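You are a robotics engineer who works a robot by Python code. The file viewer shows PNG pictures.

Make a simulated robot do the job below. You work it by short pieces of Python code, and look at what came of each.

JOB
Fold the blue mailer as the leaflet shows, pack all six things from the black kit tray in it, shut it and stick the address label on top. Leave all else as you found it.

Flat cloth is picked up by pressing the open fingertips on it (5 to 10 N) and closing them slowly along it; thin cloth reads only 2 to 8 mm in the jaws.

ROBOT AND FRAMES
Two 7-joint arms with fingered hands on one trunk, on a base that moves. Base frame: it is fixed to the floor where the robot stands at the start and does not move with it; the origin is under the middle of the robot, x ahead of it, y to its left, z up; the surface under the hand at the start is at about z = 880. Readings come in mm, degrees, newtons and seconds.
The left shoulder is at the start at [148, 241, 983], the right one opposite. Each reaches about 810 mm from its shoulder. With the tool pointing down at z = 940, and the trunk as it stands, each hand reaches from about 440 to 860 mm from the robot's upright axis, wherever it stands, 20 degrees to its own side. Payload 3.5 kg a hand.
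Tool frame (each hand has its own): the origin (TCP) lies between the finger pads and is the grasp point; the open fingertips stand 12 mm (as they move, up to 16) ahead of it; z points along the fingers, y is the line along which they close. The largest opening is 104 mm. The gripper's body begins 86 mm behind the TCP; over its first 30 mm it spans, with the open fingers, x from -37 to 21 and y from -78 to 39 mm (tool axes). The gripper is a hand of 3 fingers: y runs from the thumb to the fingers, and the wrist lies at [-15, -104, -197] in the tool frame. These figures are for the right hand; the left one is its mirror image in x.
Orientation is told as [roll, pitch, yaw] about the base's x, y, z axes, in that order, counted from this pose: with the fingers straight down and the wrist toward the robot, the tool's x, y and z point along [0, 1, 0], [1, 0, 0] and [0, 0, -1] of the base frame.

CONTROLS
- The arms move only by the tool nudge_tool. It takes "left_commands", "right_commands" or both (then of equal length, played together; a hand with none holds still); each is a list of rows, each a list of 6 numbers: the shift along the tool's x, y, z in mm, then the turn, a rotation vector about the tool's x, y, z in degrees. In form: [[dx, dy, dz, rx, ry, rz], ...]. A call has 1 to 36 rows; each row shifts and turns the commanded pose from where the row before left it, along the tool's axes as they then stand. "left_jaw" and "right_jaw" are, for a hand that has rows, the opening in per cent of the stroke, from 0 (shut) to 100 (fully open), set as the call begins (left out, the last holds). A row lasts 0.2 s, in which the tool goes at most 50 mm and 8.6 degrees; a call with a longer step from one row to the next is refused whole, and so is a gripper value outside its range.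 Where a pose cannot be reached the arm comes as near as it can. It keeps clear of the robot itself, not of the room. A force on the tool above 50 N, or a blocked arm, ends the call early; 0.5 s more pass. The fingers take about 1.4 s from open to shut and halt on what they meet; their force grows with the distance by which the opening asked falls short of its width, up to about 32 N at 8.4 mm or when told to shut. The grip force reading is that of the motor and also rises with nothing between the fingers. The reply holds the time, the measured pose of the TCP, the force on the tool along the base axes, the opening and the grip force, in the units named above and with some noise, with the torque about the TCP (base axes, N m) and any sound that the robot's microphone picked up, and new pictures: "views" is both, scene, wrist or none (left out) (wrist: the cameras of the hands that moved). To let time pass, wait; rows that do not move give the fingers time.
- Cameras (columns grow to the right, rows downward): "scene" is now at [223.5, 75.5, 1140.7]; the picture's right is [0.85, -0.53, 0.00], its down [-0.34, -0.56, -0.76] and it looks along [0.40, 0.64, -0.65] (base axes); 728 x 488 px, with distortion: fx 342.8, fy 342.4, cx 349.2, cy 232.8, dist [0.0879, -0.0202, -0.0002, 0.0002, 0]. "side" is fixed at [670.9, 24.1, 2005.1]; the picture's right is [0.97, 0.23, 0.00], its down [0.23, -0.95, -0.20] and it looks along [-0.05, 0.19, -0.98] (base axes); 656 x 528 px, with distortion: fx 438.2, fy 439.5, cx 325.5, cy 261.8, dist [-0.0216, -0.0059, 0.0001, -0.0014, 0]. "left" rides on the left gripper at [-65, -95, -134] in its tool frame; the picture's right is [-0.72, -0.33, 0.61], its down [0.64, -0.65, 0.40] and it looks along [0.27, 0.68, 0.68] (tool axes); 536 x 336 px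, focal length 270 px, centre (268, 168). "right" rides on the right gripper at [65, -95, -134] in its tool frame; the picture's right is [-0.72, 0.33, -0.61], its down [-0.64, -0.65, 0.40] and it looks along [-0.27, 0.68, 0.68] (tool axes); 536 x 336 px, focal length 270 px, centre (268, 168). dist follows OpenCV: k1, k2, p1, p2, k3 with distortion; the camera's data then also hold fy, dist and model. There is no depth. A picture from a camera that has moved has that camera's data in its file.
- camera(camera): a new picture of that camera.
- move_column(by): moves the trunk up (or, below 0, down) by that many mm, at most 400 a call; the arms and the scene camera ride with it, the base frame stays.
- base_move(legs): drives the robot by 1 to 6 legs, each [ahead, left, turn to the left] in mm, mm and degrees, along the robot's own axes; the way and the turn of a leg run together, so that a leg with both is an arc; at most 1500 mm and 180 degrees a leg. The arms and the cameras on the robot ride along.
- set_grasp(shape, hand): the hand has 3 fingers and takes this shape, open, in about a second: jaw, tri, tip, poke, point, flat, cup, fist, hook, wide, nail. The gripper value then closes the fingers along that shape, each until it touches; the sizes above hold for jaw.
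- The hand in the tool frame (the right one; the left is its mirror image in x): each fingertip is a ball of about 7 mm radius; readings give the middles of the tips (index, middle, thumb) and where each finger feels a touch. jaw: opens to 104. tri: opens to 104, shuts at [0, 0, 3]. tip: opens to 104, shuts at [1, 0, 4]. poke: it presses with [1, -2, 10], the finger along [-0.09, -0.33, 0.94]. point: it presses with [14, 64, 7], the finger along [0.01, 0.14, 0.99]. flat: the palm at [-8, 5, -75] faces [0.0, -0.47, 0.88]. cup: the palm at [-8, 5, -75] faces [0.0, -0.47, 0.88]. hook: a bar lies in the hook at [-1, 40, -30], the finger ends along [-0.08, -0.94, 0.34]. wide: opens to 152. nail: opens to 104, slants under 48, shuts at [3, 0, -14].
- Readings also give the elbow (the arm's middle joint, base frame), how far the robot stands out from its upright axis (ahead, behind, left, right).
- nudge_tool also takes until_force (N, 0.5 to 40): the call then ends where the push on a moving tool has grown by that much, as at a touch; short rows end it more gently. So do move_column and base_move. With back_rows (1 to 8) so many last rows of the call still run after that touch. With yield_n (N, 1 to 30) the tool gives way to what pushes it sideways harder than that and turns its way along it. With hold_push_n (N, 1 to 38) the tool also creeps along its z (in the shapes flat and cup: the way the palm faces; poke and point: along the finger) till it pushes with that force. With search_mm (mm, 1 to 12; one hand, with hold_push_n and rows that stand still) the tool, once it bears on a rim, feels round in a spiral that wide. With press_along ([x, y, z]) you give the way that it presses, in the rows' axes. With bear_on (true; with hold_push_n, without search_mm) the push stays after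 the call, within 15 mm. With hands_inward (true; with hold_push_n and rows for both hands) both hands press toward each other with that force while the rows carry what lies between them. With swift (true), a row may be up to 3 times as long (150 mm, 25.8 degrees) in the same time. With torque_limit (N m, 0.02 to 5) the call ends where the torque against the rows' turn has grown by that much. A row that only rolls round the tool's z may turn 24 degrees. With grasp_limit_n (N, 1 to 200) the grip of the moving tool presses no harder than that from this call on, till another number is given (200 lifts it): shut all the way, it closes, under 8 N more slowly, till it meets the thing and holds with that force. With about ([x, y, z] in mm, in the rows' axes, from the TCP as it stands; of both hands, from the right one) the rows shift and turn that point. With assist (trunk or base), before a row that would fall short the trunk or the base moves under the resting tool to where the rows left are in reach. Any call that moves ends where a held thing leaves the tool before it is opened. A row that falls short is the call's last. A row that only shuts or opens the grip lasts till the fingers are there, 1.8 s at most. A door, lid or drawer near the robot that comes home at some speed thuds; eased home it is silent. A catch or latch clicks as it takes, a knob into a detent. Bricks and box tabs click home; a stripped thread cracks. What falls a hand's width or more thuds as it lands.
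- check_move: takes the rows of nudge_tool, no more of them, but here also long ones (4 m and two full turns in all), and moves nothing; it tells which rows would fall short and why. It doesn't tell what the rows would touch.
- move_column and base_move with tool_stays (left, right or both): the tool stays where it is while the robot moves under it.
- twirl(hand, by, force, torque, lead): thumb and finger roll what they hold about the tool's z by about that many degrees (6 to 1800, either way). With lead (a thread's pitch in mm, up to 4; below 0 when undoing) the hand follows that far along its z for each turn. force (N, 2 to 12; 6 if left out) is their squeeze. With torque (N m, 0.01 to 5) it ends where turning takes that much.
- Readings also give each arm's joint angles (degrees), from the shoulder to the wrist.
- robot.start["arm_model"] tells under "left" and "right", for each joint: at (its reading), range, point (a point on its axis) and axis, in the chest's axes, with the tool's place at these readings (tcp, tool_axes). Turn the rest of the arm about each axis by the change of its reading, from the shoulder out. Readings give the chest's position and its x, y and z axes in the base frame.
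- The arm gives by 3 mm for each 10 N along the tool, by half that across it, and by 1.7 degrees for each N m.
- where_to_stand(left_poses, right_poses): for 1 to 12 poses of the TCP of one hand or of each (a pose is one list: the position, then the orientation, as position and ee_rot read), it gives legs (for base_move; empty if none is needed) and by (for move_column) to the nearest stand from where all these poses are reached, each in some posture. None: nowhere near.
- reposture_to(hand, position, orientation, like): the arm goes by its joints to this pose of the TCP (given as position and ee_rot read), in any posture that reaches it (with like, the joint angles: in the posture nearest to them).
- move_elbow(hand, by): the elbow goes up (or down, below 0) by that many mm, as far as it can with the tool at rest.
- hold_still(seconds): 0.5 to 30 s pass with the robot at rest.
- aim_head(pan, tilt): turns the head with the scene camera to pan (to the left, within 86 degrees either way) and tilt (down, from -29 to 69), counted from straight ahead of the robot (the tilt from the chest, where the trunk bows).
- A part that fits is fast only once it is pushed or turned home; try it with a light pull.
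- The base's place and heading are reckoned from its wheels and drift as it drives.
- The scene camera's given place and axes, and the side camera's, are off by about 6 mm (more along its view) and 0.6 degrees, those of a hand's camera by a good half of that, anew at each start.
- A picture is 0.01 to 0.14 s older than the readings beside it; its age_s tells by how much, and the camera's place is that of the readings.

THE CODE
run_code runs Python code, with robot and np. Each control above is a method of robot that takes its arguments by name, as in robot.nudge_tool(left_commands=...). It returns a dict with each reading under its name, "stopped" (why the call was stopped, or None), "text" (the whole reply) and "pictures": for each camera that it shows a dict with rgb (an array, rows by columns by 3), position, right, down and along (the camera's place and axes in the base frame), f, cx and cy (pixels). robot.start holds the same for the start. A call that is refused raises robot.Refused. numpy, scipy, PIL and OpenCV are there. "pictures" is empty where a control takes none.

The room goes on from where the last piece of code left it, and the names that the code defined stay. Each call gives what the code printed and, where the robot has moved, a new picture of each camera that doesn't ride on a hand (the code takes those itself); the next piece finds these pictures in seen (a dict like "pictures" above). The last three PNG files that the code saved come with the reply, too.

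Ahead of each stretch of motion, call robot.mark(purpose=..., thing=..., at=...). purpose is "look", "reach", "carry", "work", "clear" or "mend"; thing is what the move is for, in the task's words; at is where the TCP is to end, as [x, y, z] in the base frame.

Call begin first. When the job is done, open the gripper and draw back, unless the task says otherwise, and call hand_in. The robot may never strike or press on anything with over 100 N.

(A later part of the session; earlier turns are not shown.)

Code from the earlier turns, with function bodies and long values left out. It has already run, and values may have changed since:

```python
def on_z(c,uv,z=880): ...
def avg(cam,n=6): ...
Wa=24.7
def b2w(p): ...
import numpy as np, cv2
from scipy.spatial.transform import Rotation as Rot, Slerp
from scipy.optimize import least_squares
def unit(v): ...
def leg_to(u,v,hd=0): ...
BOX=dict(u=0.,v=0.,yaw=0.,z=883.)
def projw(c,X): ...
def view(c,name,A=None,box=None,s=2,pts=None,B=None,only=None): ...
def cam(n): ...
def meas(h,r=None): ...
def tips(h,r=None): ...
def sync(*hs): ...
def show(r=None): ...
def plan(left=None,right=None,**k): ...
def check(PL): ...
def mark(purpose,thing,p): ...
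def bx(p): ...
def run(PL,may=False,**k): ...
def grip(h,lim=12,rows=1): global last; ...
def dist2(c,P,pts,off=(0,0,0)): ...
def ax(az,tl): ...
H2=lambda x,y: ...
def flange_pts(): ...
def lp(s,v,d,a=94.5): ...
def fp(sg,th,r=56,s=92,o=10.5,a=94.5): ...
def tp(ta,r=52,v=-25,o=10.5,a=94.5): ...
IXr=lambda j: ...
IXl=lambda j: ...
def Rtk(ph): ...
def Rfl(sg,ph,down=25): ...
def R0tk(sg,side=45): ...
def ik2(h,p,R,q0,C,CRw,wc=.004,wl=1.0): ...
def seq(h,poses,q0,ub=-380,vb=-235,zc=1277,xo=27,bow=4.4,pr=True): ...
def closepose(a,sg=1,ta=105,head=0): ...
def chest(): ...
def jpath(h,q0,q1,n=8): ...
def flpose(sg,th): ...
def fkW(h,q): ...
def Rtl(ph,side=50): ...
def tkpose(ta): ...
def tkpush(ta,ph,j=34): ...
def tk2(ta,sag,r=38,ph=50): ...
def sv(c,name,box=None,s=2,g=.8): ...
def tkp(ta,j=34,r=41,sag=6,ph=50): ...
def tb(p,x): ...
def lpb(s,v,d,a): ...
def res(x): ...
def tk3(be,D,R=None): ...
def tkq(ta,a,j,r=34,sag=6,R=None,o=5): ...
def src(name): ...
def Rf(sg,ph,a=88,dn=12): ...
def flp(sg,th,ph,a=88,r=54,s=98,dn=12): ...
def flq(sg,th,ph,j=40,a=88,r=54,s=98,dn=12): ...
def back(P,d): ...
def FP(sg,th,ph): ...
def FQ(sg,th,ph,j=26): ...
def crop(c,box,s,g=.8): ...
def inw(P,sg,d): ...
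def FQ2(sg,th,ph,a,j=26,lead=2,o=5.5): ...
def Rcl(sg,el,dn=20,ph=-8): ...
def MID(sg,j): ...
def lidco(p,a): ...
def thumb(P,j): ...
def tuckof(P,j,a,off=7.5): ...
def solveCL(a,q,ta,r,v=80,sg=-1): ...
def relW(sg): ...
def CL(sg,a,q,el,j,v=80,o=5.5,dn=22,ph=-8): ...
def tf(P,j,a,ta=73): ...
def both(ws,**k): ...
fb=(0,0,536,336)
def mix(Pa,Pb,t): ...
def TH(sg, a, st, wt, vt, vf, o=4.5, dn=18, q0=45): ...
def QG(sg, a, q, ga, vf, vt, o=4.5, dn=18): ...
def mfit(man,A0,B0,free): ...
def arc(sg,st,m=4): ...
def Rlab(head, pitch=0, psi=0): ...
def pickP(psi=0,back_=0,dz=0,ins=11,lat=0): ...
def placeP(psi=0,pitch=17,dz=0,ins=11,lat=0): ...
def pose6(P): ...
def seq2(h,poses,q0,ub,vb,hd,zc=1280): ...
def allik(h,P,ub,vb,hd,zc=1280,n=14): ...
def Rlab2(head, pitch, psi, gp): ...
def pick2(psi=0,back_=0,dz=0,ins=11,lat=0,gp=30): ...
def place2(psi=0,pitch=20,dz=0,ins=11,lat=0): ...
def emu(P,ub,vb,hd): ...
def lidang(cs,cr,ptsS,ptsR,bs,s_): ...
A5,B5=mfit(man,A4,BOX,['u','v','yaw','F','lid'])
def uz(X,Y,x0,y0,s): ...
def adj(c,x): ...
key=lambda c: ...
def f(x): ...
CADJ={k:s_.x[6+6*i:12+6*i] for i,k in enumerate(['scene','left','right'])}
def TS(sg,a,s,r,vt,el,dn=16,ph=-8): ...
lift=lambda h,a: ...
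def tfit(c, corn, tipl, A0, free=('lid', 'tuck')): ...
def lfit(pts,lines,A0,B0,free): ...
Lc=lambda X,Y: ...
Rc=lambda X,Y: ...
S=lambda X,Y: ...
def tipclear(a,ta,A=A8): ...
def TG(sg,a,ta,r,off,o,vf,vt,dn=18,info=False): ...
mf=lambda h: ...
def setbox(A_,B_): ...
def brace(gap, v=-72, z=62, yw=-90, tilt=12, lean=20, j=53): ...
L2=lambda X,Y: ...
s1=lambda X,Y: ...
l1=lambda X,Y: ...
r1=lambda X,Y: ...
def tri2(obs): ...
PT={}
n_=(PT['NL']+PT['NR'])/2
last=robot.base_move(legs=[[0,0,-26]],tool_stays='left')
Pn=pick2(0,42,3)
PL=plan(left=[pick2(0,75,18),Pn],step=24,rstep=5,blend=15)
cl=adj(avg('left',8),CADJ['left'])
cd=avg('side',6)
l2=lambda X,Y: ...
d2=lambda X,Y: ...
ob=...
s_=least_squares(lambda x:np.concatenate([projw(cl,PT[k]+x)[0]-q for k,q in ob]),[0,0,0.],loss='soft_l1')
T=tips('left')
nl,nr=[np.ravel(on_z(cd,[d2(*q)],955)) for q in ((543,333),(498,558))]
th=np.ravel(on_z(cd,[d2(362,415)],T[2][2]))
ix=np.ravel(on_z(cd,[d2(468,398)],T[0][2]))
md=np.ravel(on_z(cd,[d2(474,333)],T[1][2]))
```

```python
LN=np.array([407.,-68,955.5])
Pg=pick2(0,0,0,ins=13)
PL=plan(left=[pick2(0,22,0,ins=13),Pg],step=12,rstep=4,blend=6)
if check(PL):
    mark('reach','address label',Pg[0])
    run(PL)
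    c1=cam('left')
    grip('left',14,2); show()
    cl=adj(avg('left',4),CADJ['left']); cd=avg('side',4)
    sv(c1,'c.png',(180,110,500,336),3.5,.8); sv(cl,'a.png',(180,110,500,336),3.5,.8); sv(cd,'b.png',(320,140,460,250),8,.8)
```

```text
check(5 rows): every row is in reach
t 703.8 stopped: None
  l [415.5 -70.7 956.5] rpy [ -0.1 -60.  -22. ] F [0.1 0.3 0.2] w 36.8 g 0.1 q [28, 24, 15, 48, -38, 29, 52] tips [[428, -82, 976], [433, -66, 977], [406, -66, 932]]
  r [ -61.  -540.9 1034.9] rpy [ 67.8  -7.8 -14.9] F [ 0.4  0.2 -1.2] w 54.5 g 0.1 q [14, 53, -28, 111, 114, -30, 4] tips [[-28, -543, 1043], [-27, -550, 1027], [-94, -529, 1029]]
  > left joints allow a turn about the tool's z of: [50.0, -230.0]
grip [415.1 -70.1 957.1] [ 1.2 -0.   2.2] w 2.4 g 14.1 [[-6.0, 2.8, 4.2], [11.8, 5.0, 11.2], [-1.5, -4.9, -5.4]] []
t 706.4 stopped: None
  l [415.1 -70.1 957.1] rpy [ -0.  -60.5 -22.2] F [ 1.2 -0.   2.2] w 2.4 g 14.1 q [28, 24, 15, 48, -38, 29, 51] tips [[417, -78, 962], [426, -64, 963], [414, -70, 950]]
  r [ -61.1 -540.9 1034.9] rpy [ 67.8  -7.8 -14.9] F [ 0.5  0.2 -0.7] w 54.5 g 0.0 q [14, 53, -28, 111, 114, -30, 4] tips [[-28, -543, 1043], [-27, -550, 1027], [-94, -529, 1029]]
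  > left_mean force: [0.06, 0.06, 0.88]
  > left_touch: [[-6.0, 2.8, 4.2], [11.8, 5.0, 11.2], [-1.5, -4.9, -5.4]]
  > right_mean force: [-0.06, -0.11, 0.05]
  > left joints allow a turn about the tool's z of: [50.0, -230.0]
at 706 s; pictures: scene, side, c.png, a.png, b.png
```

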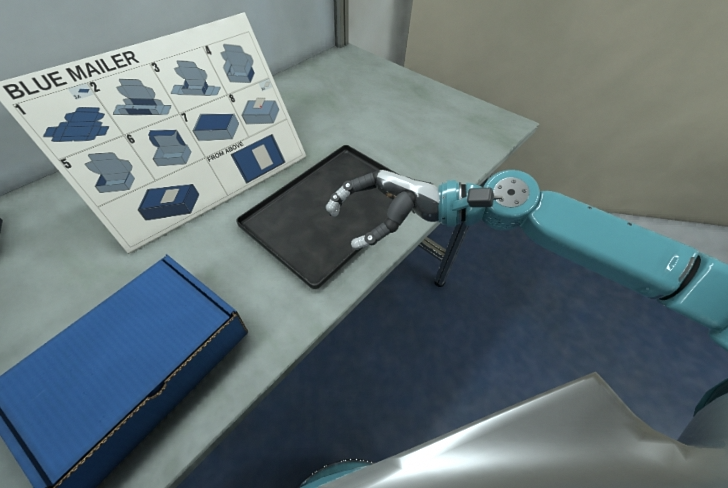

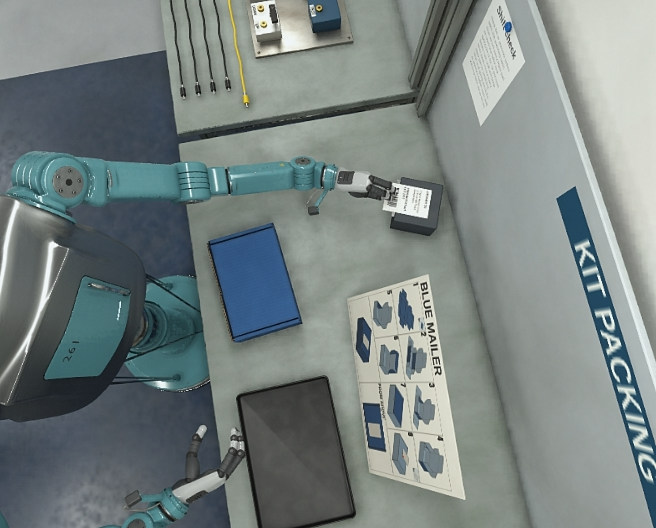

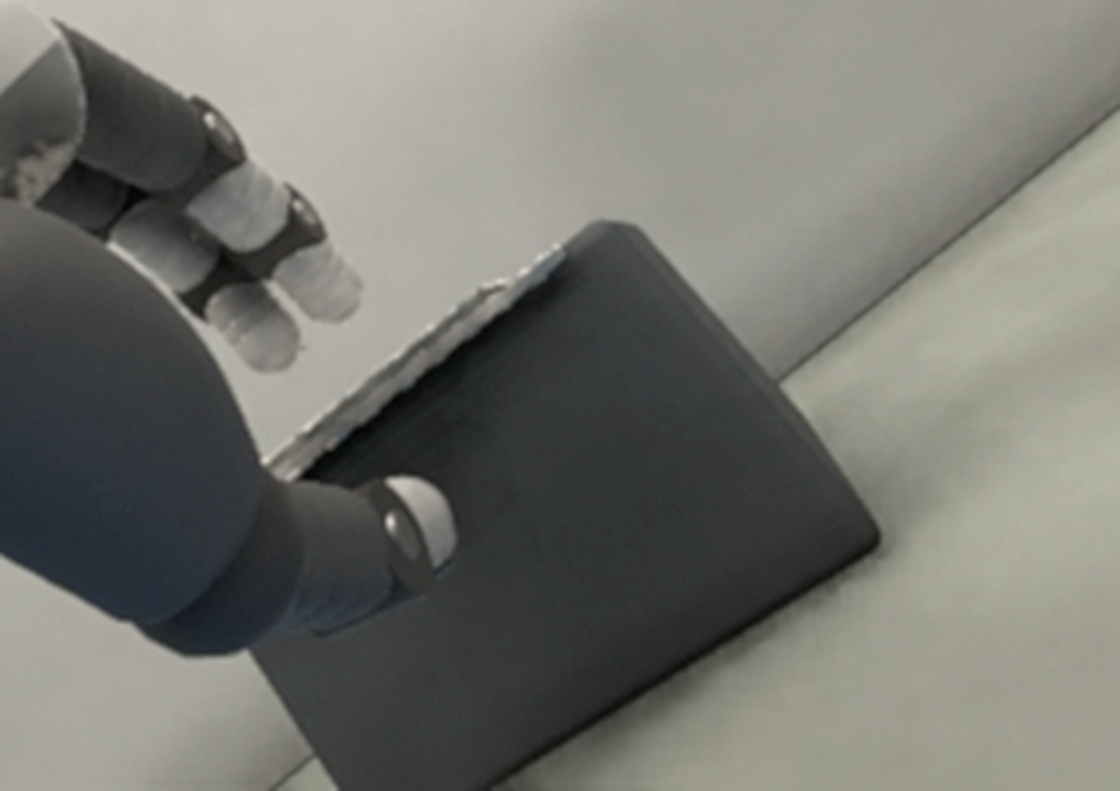

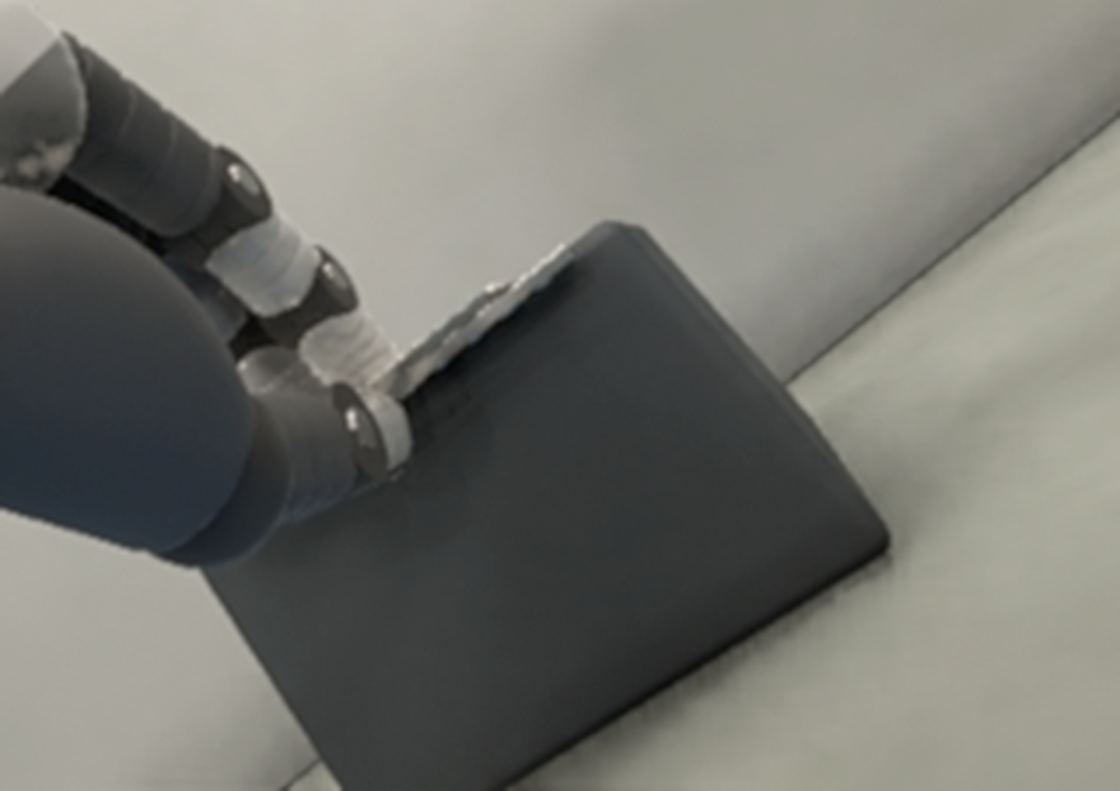

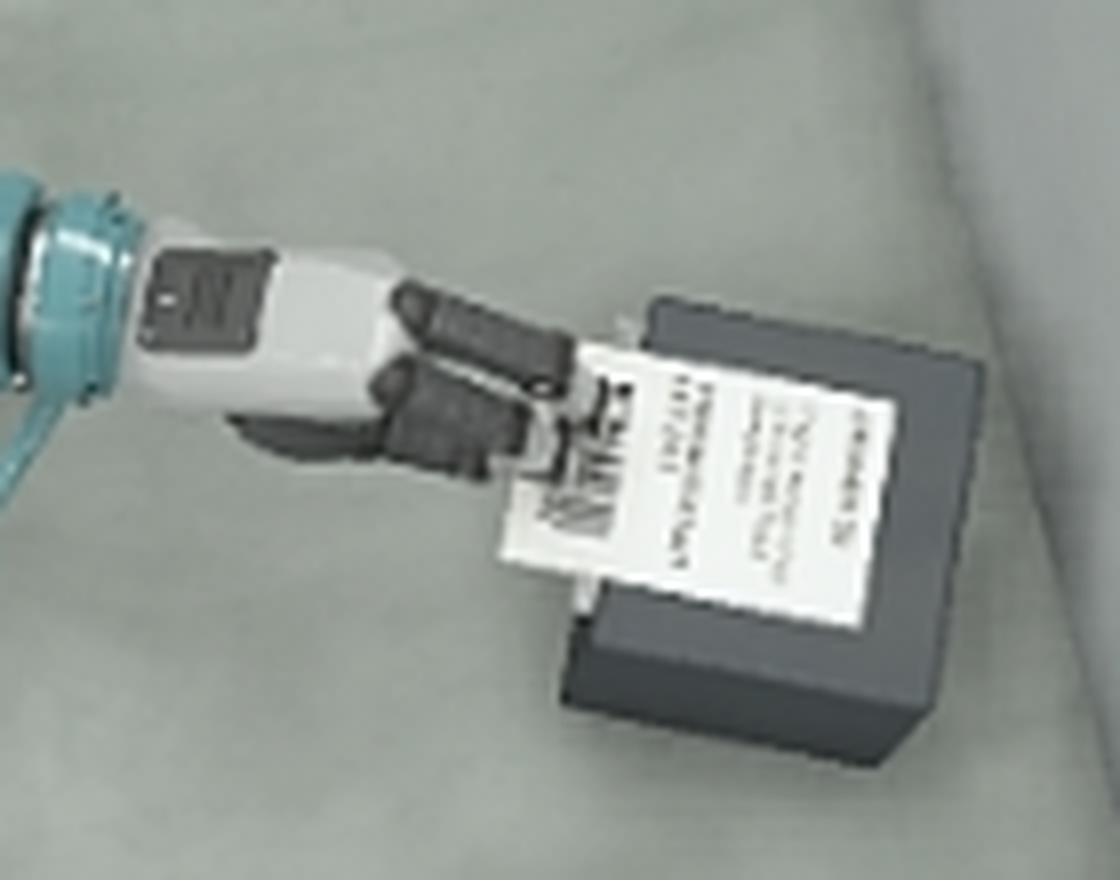

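```python
PL=plan(left=[pick2(0,3,8,ins=13),pick2(0,12,24,ins=13)],step=5,rstep=4,blend=3)
mark('carry','address label',pick2(0,110,90,ins=13)[0])
run(PL,may=True)
cl=adj(avg('left',3),CADJ['left']); cd=avg('side',3)
sv(cl,'a.png',(180,110,536,336),3.5,.8); sv(cd,'b.png',(320,140,460,250),8,.8)
```

```text
t 708.1 stopped: None
  l [404.3 -66.7 979.2] rpy [ -0.1 -60.  -21.9] F [ 0.4 -0.4  1.5] w 2.2 g 14.0 q [22, 26, 12, 60, -37, 22, 58] tips [[407, -74, 982], [414, -59, 982], [403, -67, 973]]
  r [ -61.1 -540.9 1035. ] rpy [ 67.8  -7.8 -14.9] F [-0.1  0.  -0.3] w 54.5 g 0.0 q [14, 53, -28, 111, 114, -30, 4] tips [[-28, -543, 1043], [-27, -550, 1027], [-94, -529, 1029]]
  > left_touch: [[-5.9, 0.9, 3.6], [10.2, 0.7, 4.9], [0.1, -1.0, -0.1]]
  > left joints allow a turn about the tool's z of: [250.0, -270.0]
at 708 s; pictures: scene, side, a.png, b.png
```

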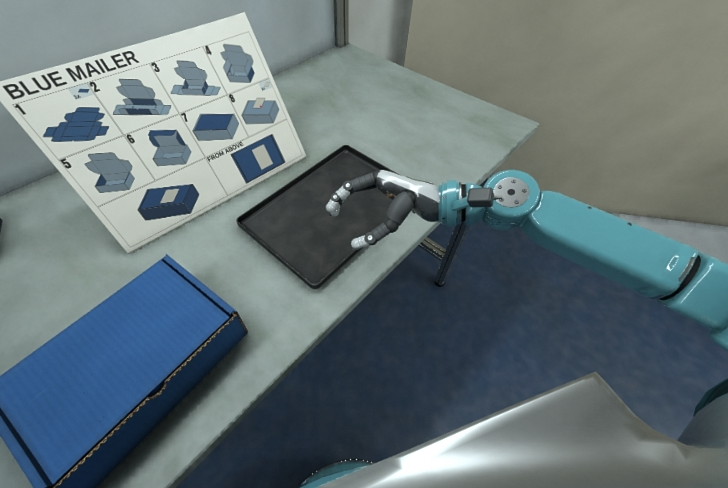

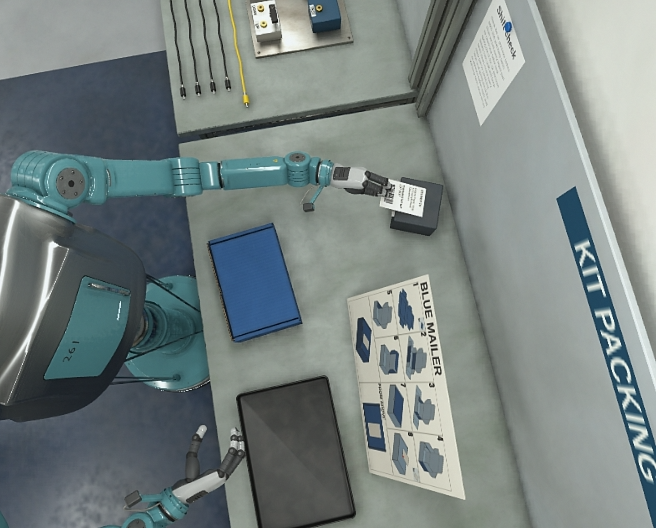

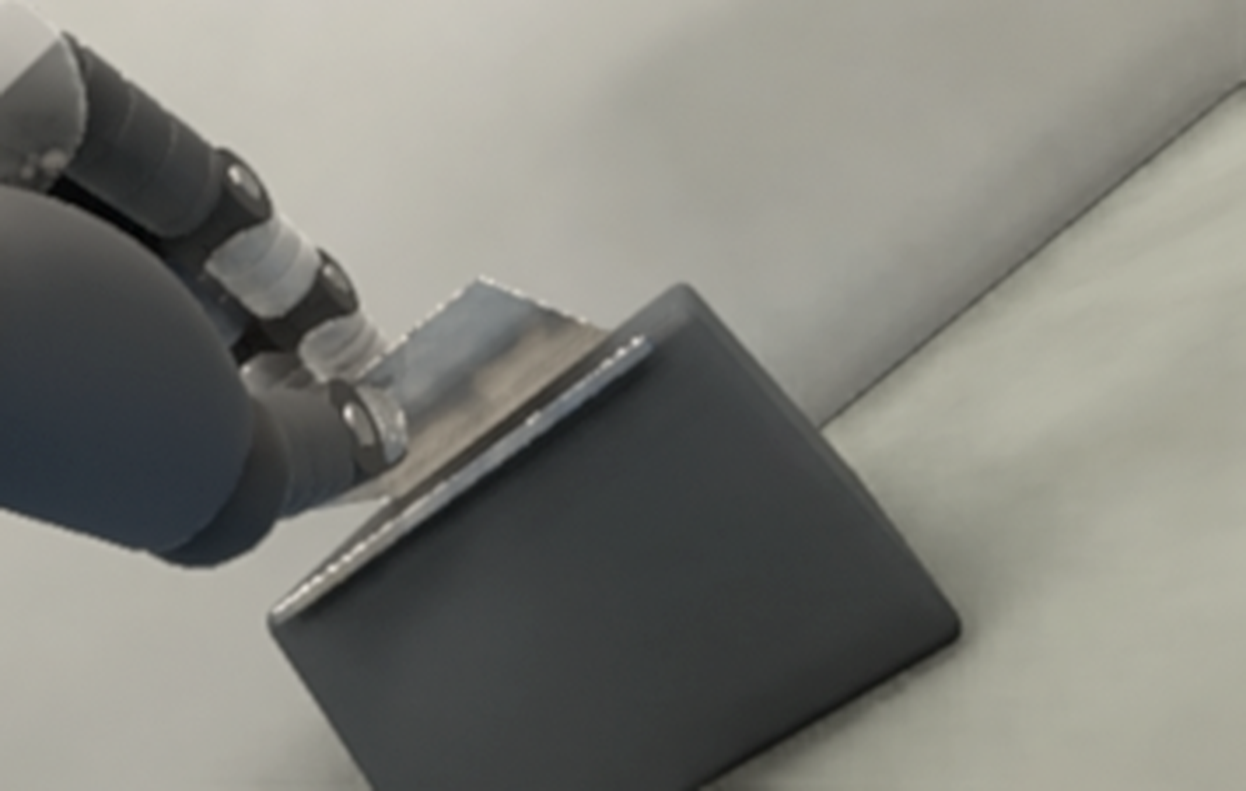

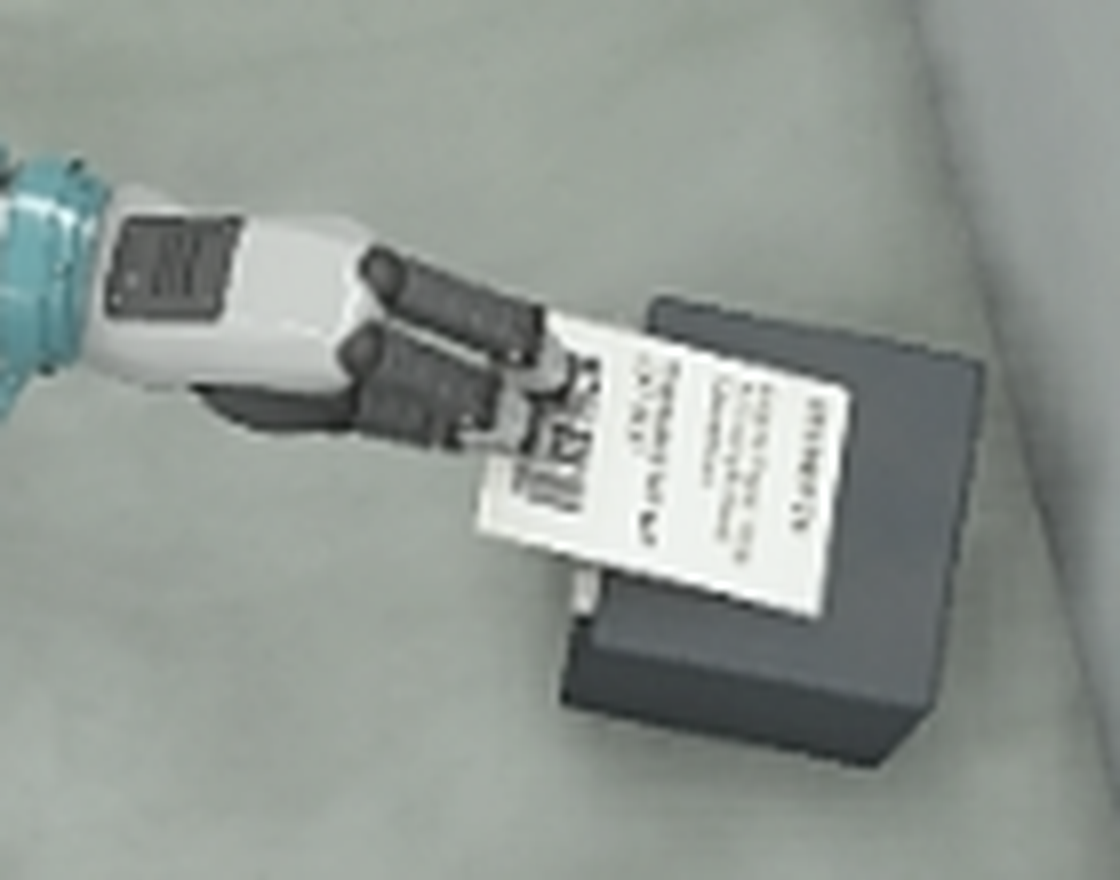

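```python
Rc_=Rlab2(-10,0,0,30)
Wc=[pick2(0,30,75,ins=13),(np.array([270.,-80,1075]),Rlab2(-17,0,0,30)),(np.array([140.,-160,1085]),Rc_)]
PL=plan(left=Wc,step=30,rstep=5,blend=25)
print(check(PL)); seq2('left',PL['left'][::3]+[Wc[-1]],last['left_joint angles'],-382,-237,-26)
print('final stand'); Pp=(bx([-45,-21,100]),Rlab2(BOX['yaw'],0,0,30))
for ub,vb,hd in ((-470,-245,0),(-470,-270,0),(-460,-280,-5),(-480,-300,0)):
    print(ub,vb,hd); seq2('left',[Wc[-1],(Pp[0]+[0,0,60],Pp[1]),Pp,(Pp[0]+[-35,-4,5],Pp[1])],[0,20,-20,110,0,30,0],ub,vb,hd)
```

```text
check(13 rows): every row is in reach
True
[ 21  30   8  65 -32  17  59] 0.0 elbow(chest) [ 139  396 -231] wrist(chest) [ 400  497 -246]
[  6  37   7  92 -24  -1  60] 0.0 elbow(chest) [  74  425 -234] wrist(chest) [ 349  465 -199]
[ -7  33  12 115 -23 -16  56] 0.0 elbow(chest) [  16  411 -250] wrist(chest) [ 286  405 -177]
[-14  25   6 131 -37 -29  58] 0.0 elbow(chest) [ -17  372 -270] wrist(chest) [ 241  323 -173]
[-16  26 -10 140 -56 -45  66] 0.0 elbow(chest) [ -28  369 -270] wrist(chest) [ 206  251 -172]
[-15  31 -13 140 -57 -49  69] 0.0 elbow(chest) [ -21  388 -261] wrist(chest) [ 206  251 -172]
final stand
-470 -245 0
[ 24  10 -30 103 -38 -29  52] 0.0 elbow(chest) [ 165  281 -263] wrist(chest) [ 381  139 -158]
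[ 18   3 -61 105 -76 -70  73] 0.0 elbow(chest) [ 128  233 -283] wrist(chest) [ 247  -10 -212]
[ 18   5 -64  95 -81 -71  86] 0.0 elbow(chest) [ 125  239 -284] wrist(chest) [ 251  -10 -272]
[ 13   5 -65  99 -85 -72  83] 0.0 elbow(chest) [  99  239 -293] wrist(chest) [ 216  -14 -269]
-470 -270 0
[ 22  11 -25 104 -32 -26  45] 0.0 elbow(chest) [ 155  288 -267] wrist(chest) [ 381  164 -158]
[ 16   6 -57 109 -76 -67  72] 0.0 elbow(chest) [ 116  250 -287] wrist(chest) [ 247   15 -212]
[ 16   8 -61  99 -81 -68  85] 0.0 elbow(chest) [ 114  259 -287] wrist(chest) [ 251   15 -272]
[ 11   8 -62 104 -85 -69  83] 0.0 elbow(chest) [  88  259 -295] wrist(chest) [ 216   11 -269]
-460 -280 -5
[ 15  14 -18 112 -28 -27  40] 0.0 elbow(chest) [ 121  303 -279] wrist(chest) [ 355  206 -160]
[  9   9 -52 115 -79 -66  71] 0.0 elbow(chest) [  83  267 -295] wrist(chest) [ 234   46 -213]
[  9  12 -55 105 -84 -68  84] 0.0 elbow(chest) [  82  278 -294] wrist(chest) [ 238   46 -273]
[  4  11 -57 109 -88 -70  83] 0.0 elbow(chest) [  57  276 -299] wrist(chest) [ 203   39 -270]
-480 -300 0
[ 22  13 -21 103 -23 -22  38] 0.0 elbow(chest) [ 154  296 -266] wrist(chest) [ 391  194 -157]
[ 14  10 -53 112 -74 -63  72] 0.0 elbow(chest) [ 109  270 -288] wrist(chest) [ 257   45 -211]
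[ 14  12 -57 101 -80 -65  86] 0.0 elbow(chest) [ 109  280 -287] wrist(chest) [ 261   45 -271]
[  9  12 -58 107 -83 -66  84] 0.0 elbow(chest) [  84  281 -293] wrist(chest) [ 226   41 -269]
at 708 s; pictures: scene, side
```

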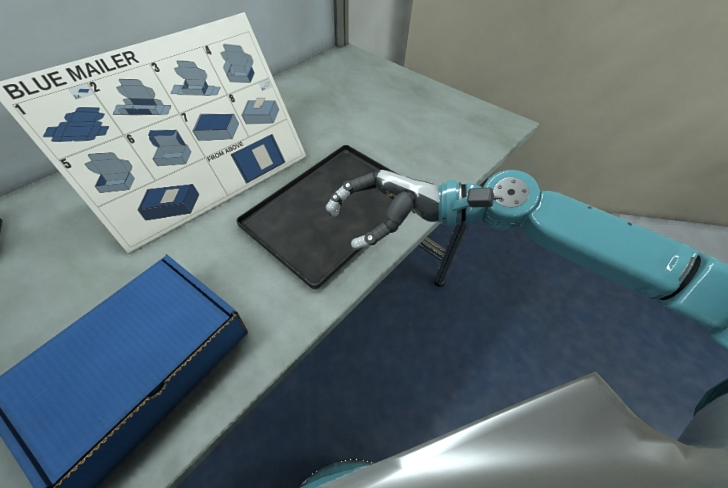

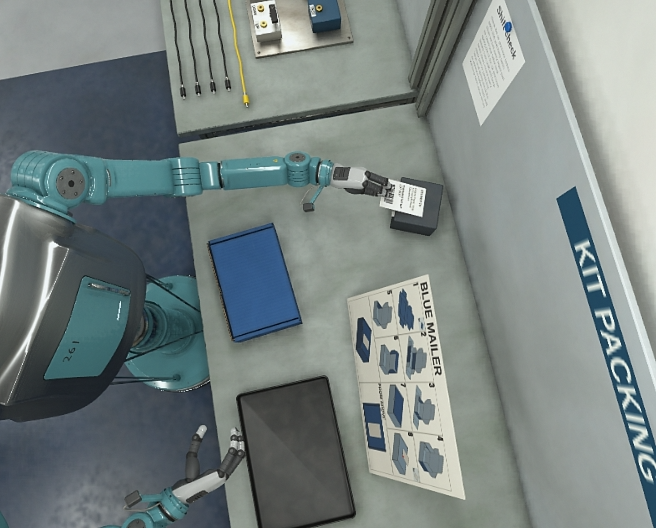

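```python
Wc=[pick2(0,30,75,ins=13),(np.array([285.,-75,1072]),Rlab2(-18,0,0,30)),(np.array([170.,-145,1080]),Rlab2(-11,0,0,30))]
PL=plan(left=Wc,step=28,rstep=5,blend=25)
if check(PL):
    mark('carry','address label',bx([-45,-21,100]))
    run(PL)
    cl=adj(avg('left',3),CADJ['left']); cd=avg('side',3)
    sv(cl,'a.png',(180,110,536,336),3.5,.8); sv(cd,'b.png',(220,140,380,290),6,.8)
    print(leg_to(-490,-285,0))
```

```text
check(13 rows): every row is in reach
t 711.1 stopped: None
  l [ 168.3 -144.6 1077.4] rpy [  0.2 -59.9 -11.1] F [ 1.1 -0.6  0.3] w 2.2 g 13.7 q [-16, 22, -2, 136, -49, -35, 62] tips [[172, -152, 1080], [175, -136, 1080], [168, -145, 1072]]
  r [ -61.1 -540.9 1035.1] rpy [ 67.8  -7.8 -14.9] F [ 0.5  0.6 -0.9] w 54.5 g 0.0 q [14, 53, -28, 111, 114, -30, 4] tips [[-28, -543, 1043], [-27, -550, 1028], [-94, -529, 1029]]
  > left_touch: [[-6.0, -0.5, 2.0], [9.1, -1.0, 3.0], [0.3, 0.5, 2.0]]
  > left joints allow a turn about the tool's z of: [80.0, -30.0]
[-97.17488125719557, -75.05719721698199, 26.3]
at 711 s; pictures: scene, side, a.png, b.png
```

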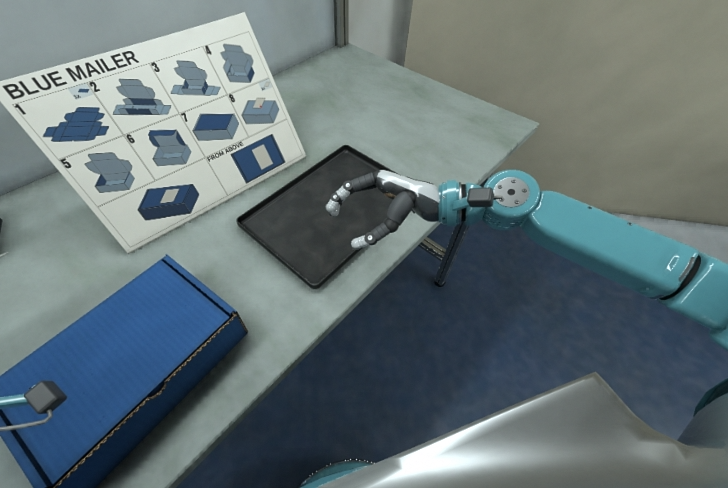

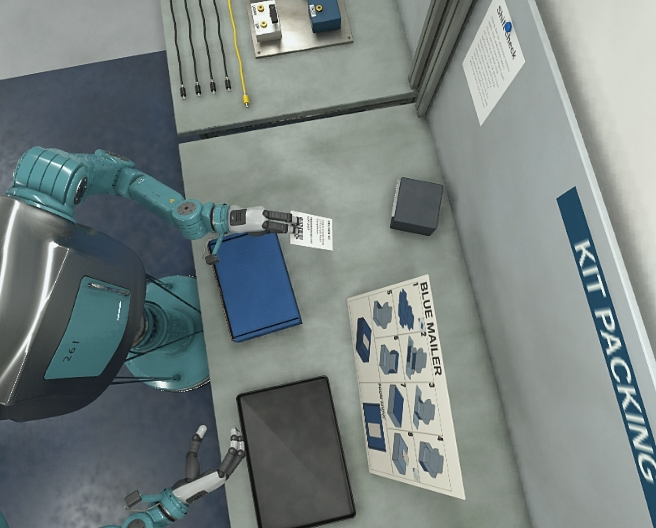

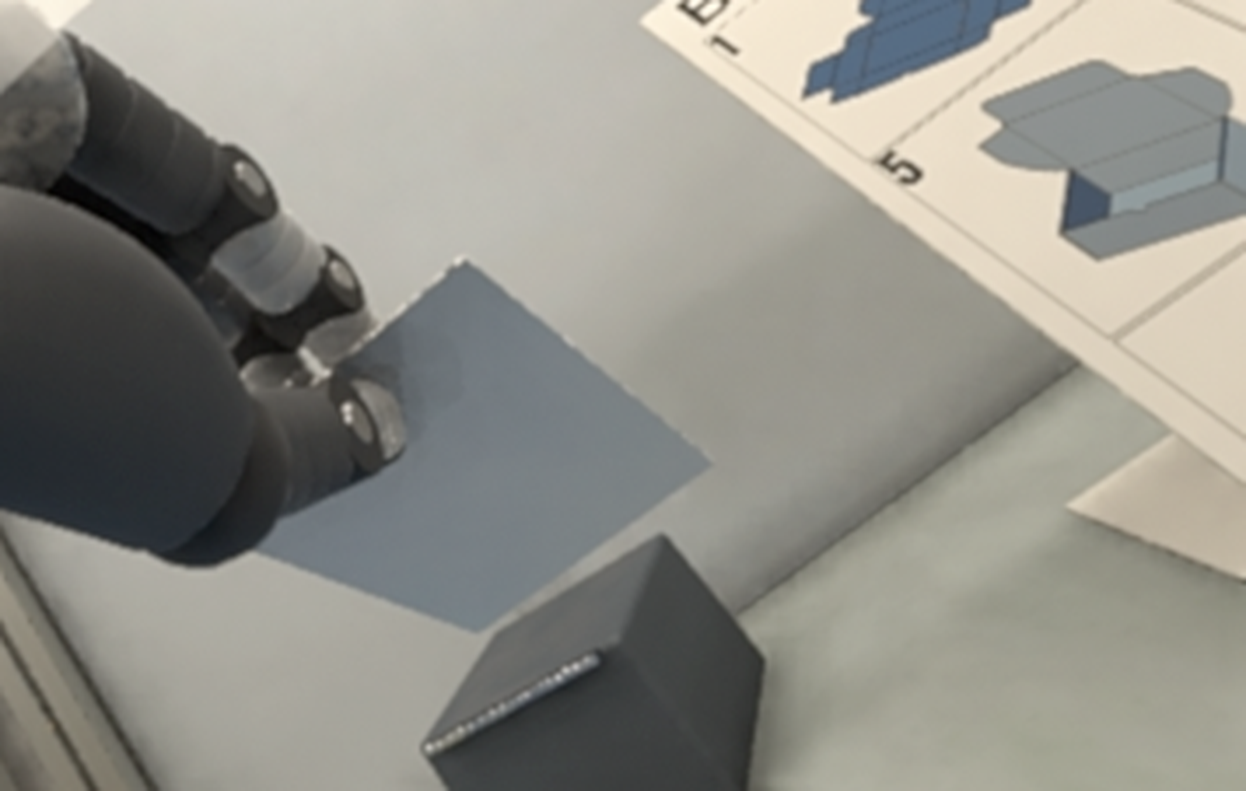

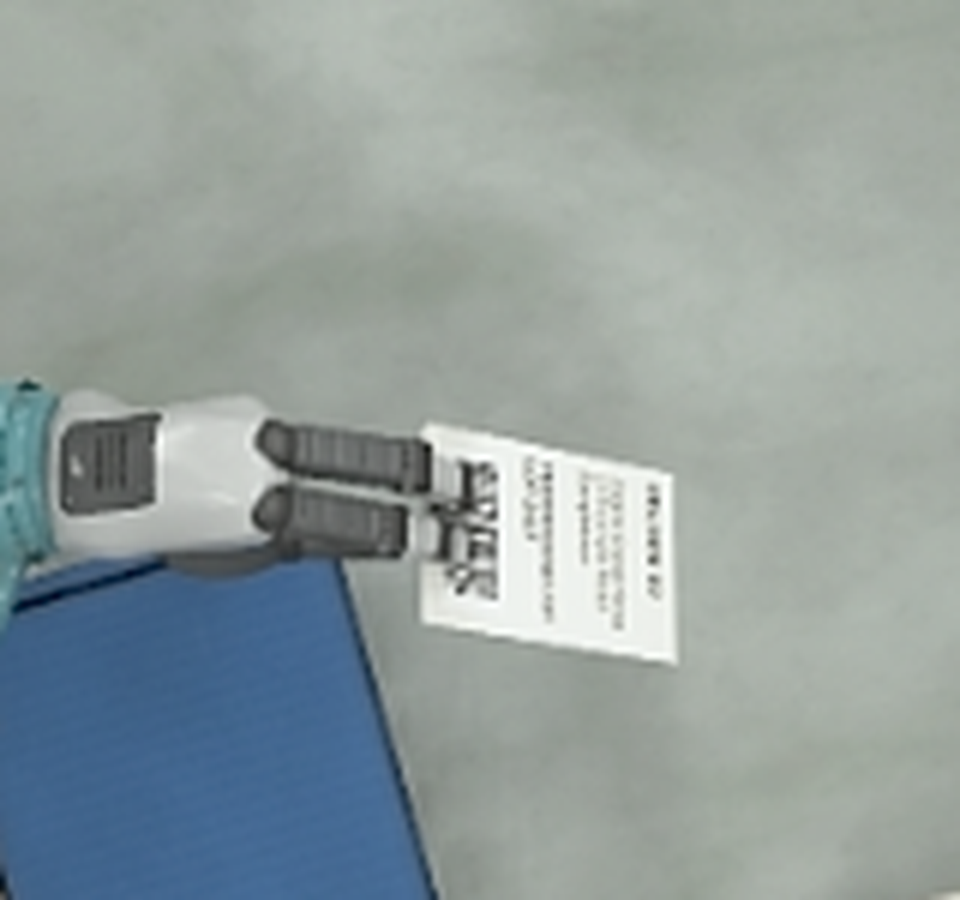

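```python
last=robot.base_move(legs=[leg_to(-485,-280,0)],tool_stays='left'); sync(); show()
print(b2w([*last['robot x, y, heading'][:2],0]),last['robot x, y, heading'][2]-Wa)
cs=adj(avg('scene',8),CADJ['scene']); cl=adj(avg('left',6),CADJ['left']); cr=adj(avg('right',6),CADJ['right'])
sv(cs,'a.png',(100,80,380,330),4.5,.7); sv(cl,'b.png',(180,110,536,336),3.5,.8); sv(cr,'c.png',fb,2.5,.7)
```

```text
t 715.6 stopped: None
  l [ 170.6 -140.2 1076.4] rpy [  0.2 -59.9 -10.8] F [-0.2 -0.7 -0.2] w 1.5 g 14.0 q [29, 16, -27, 93, -34, -20, 56] tips [[175, -148, 1079], [178, -131, 1079], [170, -141, 1071]]
  r [ -61.6 -408.1 1034.5] rpy [67.7 -7.7 11.8] F [-0.1  0.8  0. ] w 54.5 g 0.0 q [14, 53, -28, 111, 114, -30, 4] tips [[-31, -395, 1042], [-27, -401, 1027], [-97, -413, 1028]]
  > left_touch: [[-6.5, 0.0, 2.1], [9.8, -0.3, 3.3], [-1.2, -0.1, 1.9]]
[-480.56150615 -277.58602056    0.        ] 0.5
at 716 s; pictures: scene, side, a.png, b.png, c.png
```

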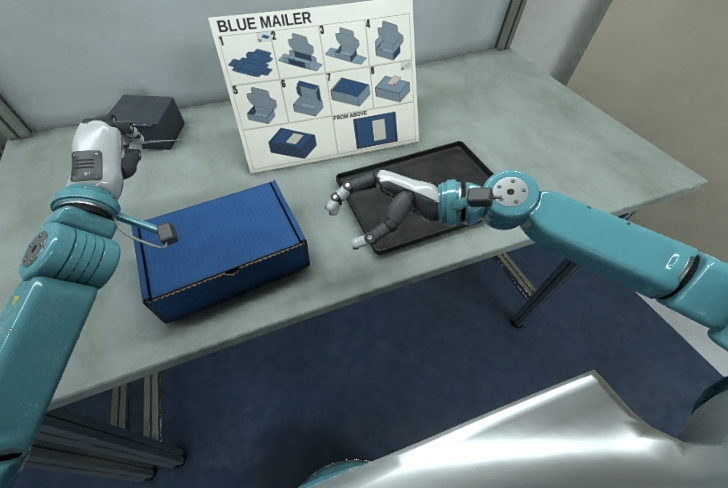

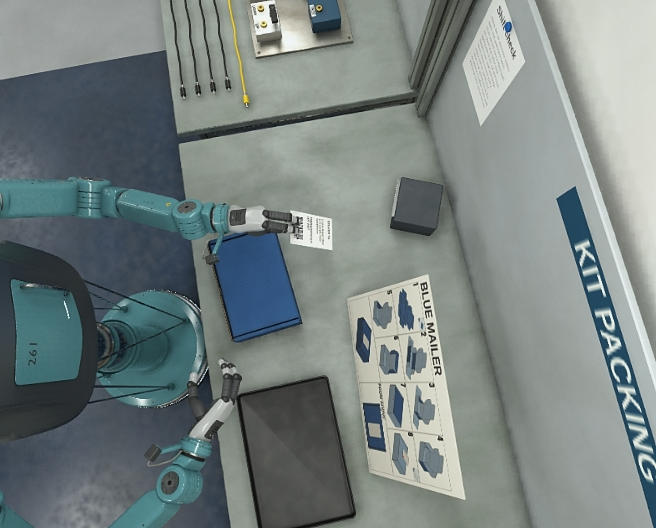

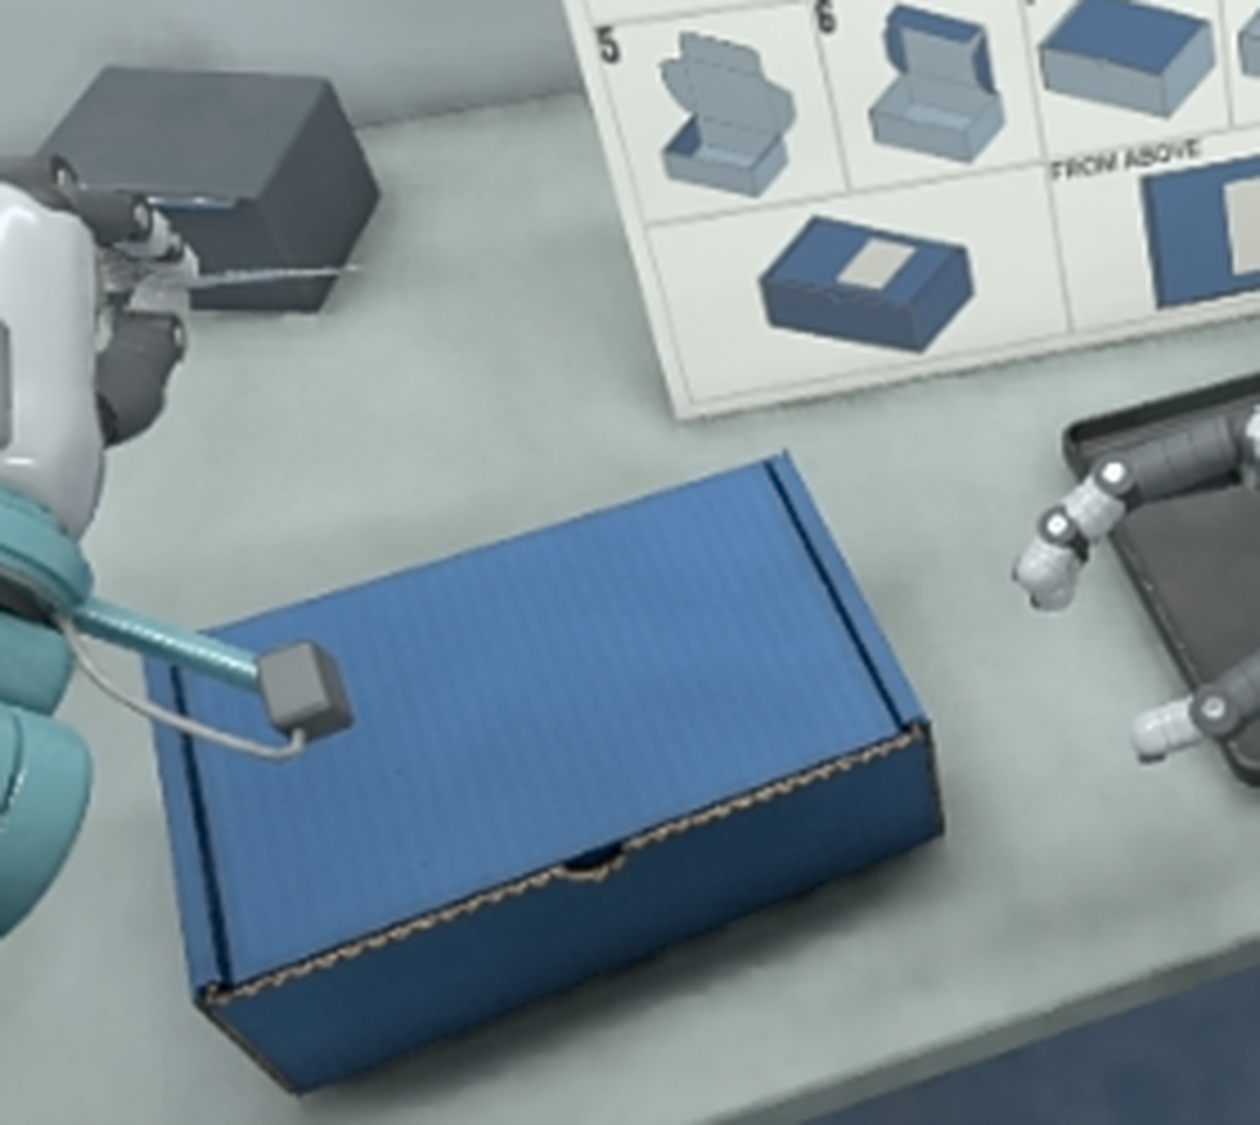

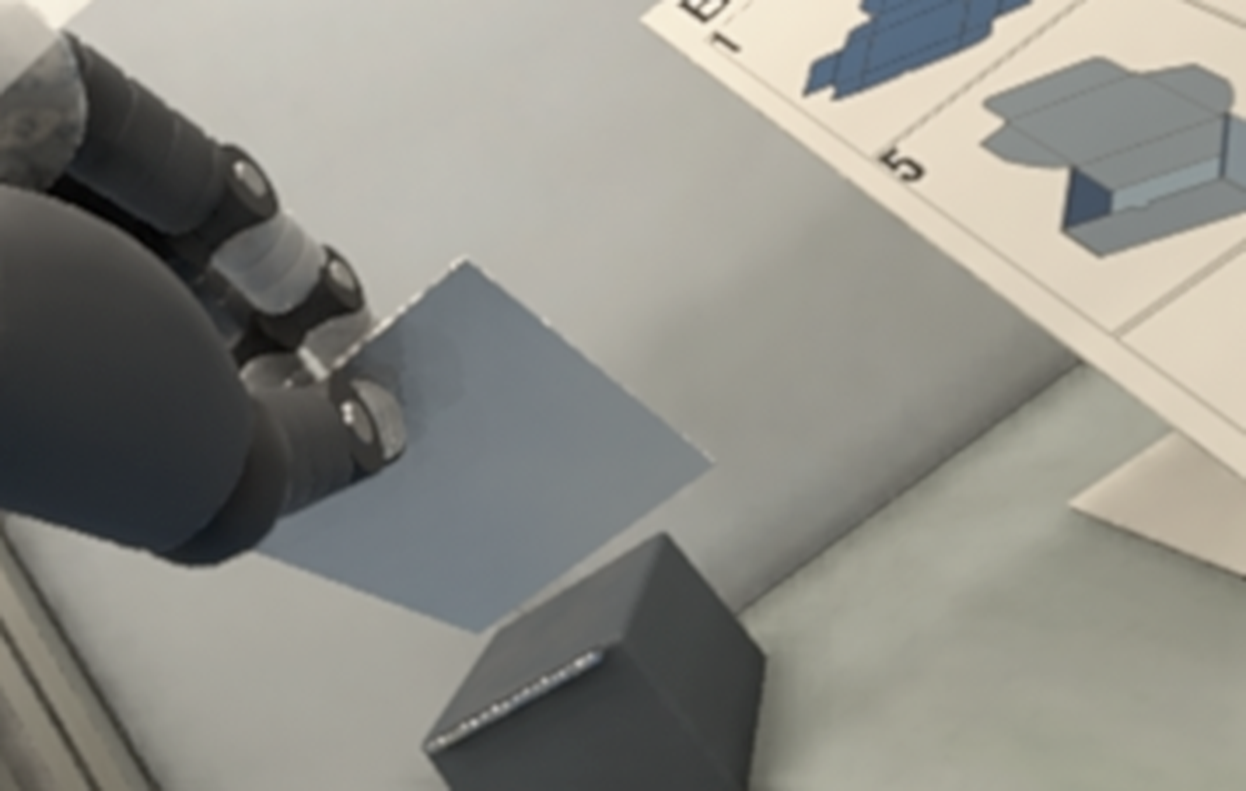

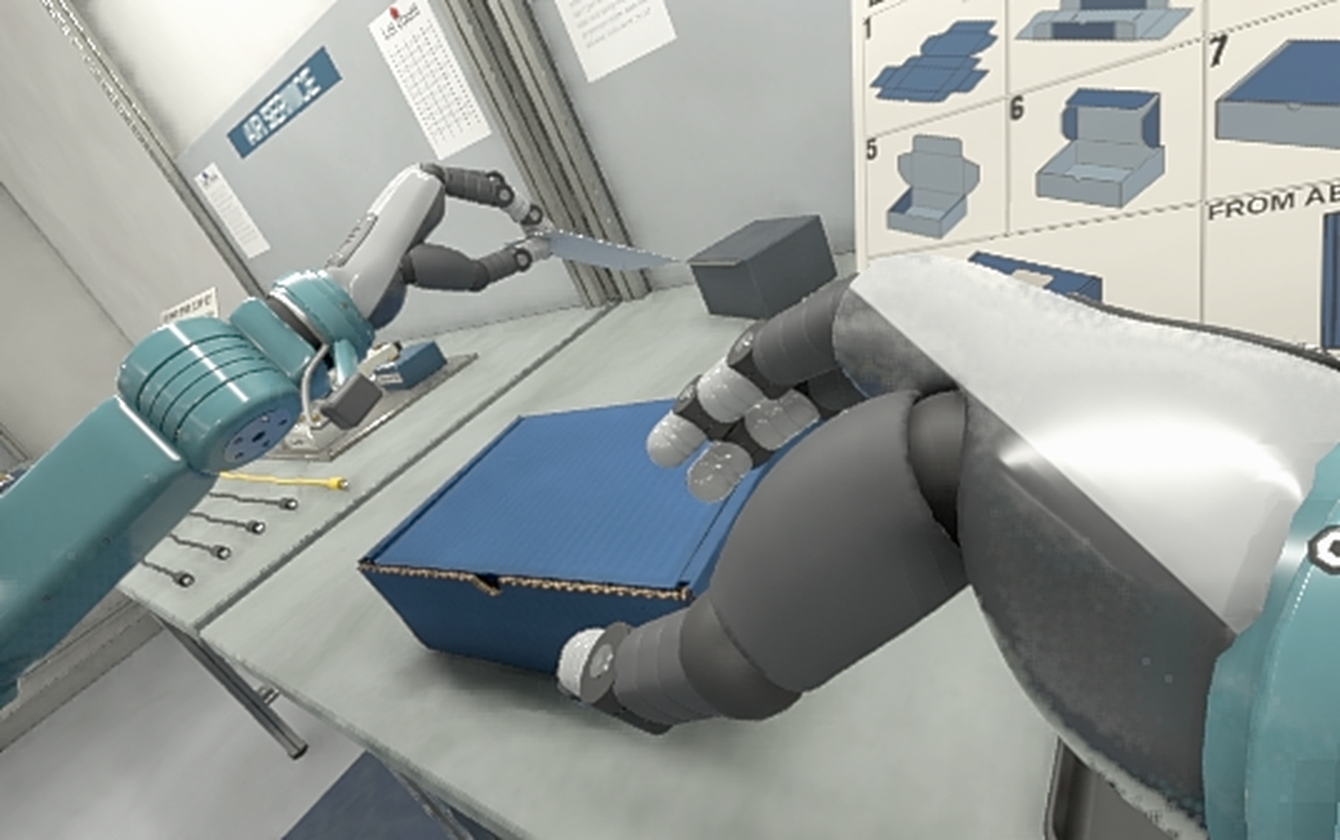

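```python
s2=lambda X,Y:uz(X,Y,100,80,4.5); l3=lambda X,Y:uz(X,Y,180,110,3.5); r2=lambda X,Y:uz(X,Y,0,0,2.5)
pts=[(cs,'SR',(81,-203),s2(786,450)),(cs,'F',(-159.5,122),s2(210,1003)),(cs,'F',(-159.5,-122),s2(922,736)),(cs,'F',(-81,122),s2(298,1092)),(cs,'F',(-81,-122),s2(938,834)),(cs,'lid',(318,114),s2(232,985)),(cs,'lid',(318,-114),s2(897,729)),
(cr,'F',(-159.5,122),r2(361,567)),(cr,'F',(-159.5,-122),r2(680,597)),(cr,'SL',(81,203),r2(519,416)),(cr,'F',(-81,122),r2(428,647))]
lines=[(cs,'lid',(159.5,114),(159.5,-114),[s2(230,625),s2(740,467)])]
A8,B8=lfit(pts,lines,dict(A5,lid=90,tuck=88,B=90,F=87),BOX,['u','v','yaw','lid','F'])
A9,B9=lfit(pts,lines,A8,B8,['u','v','yaw','lid','F','z'])
pL,RL=meas('left')
def labc(x): # label corners in the tool frame: NL,NR,FL,FR
    M=Rot.from_rotvec(np.radians(x[3:])).as_matrix(); return np.array([x[:3]+M@[a,0,b] for a,b in ((38.5,0),(-38.5,0),(38.5,115),(-38.5,115))])
obs=[(cl,1,l3(464,257)),(cl,3,l3(715,463)),(cl,2,l3(478,634)),(cr,3,r2(686,262)),(cr,2,r2(622,270)),(cs,3,s2(362,268))]
def f(x):
    C=pL+labc(x)@RL.T; o=[(projw(c,C[i])[0]-q)*(1 if c is cl else .5) for c,i,q in obs]
    e=projw(cl,C[[0,2]]); t=unit(e[1]-e[0]); o.append([(np.array(l3(262,553))-e[0])@[t[1],-t[0]]])
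    M=Rot.from_rotvec(np.radians(x[3:])).as_matrix(); o.append([(np.array([0,0,2.5])-x[:3])@M[:,1]])
    return np.concatenate(o)
s_=least_squares(f,[0,0,-10,0,0,0.]); XL=s_.x; print(XL.round(1),s_.fun.round(1)); print(labc(XL).round(1))
cs=avg('scene',16); sv(cs,'a.png',(330,100,425,160),13,.9)
```

```text
a=-1.2 {'u': 50.9, 'v': -216.8, 'yaw': 6.8, 'lid': 91.2, 'F': 86.8} [-0.4  0.7 -0.6  0.   0.2 -0.8  1.8  0.2 -0.1  0.9  0.9 -1.7 -0.2  0.2
 -1.3 -0.  -1.2 -0.6  0.4  0.5  1.1  0.7 -0.6 -0.1]
a=-1.2 {'u': 51.2, 'v': -216.7, 'yaw': 6.8, 'lid': 91.2, 'F': 86.8, 'z': 881.4} [-0.5  0.8 -0.6  0.   0.1 -0.7  1.8  0.2 -0.1  0.9  0.9 -1.7 -0.3  0.2
 -1.   0.  -1.  -0.6  0.5  0.6  1.3  0.7 -0.6 -0. ]
[  3.8   2.2 -12.6   5.    0.5  -0.9] [ 0.2 -0.2  1.2  0.1 -0.8 -0.2 -0.9 -1.2  0.3 -0.8  0.2 -0.6  1.1 -0.9]
[[ 42.3   1.6 -12.9]
 [-34.7   2.8 -12.2]
 [ 43.2  -8.6 101.6]
 [-33.8  -7.4 102.3]]
at 716 s; pictures: a.png
```

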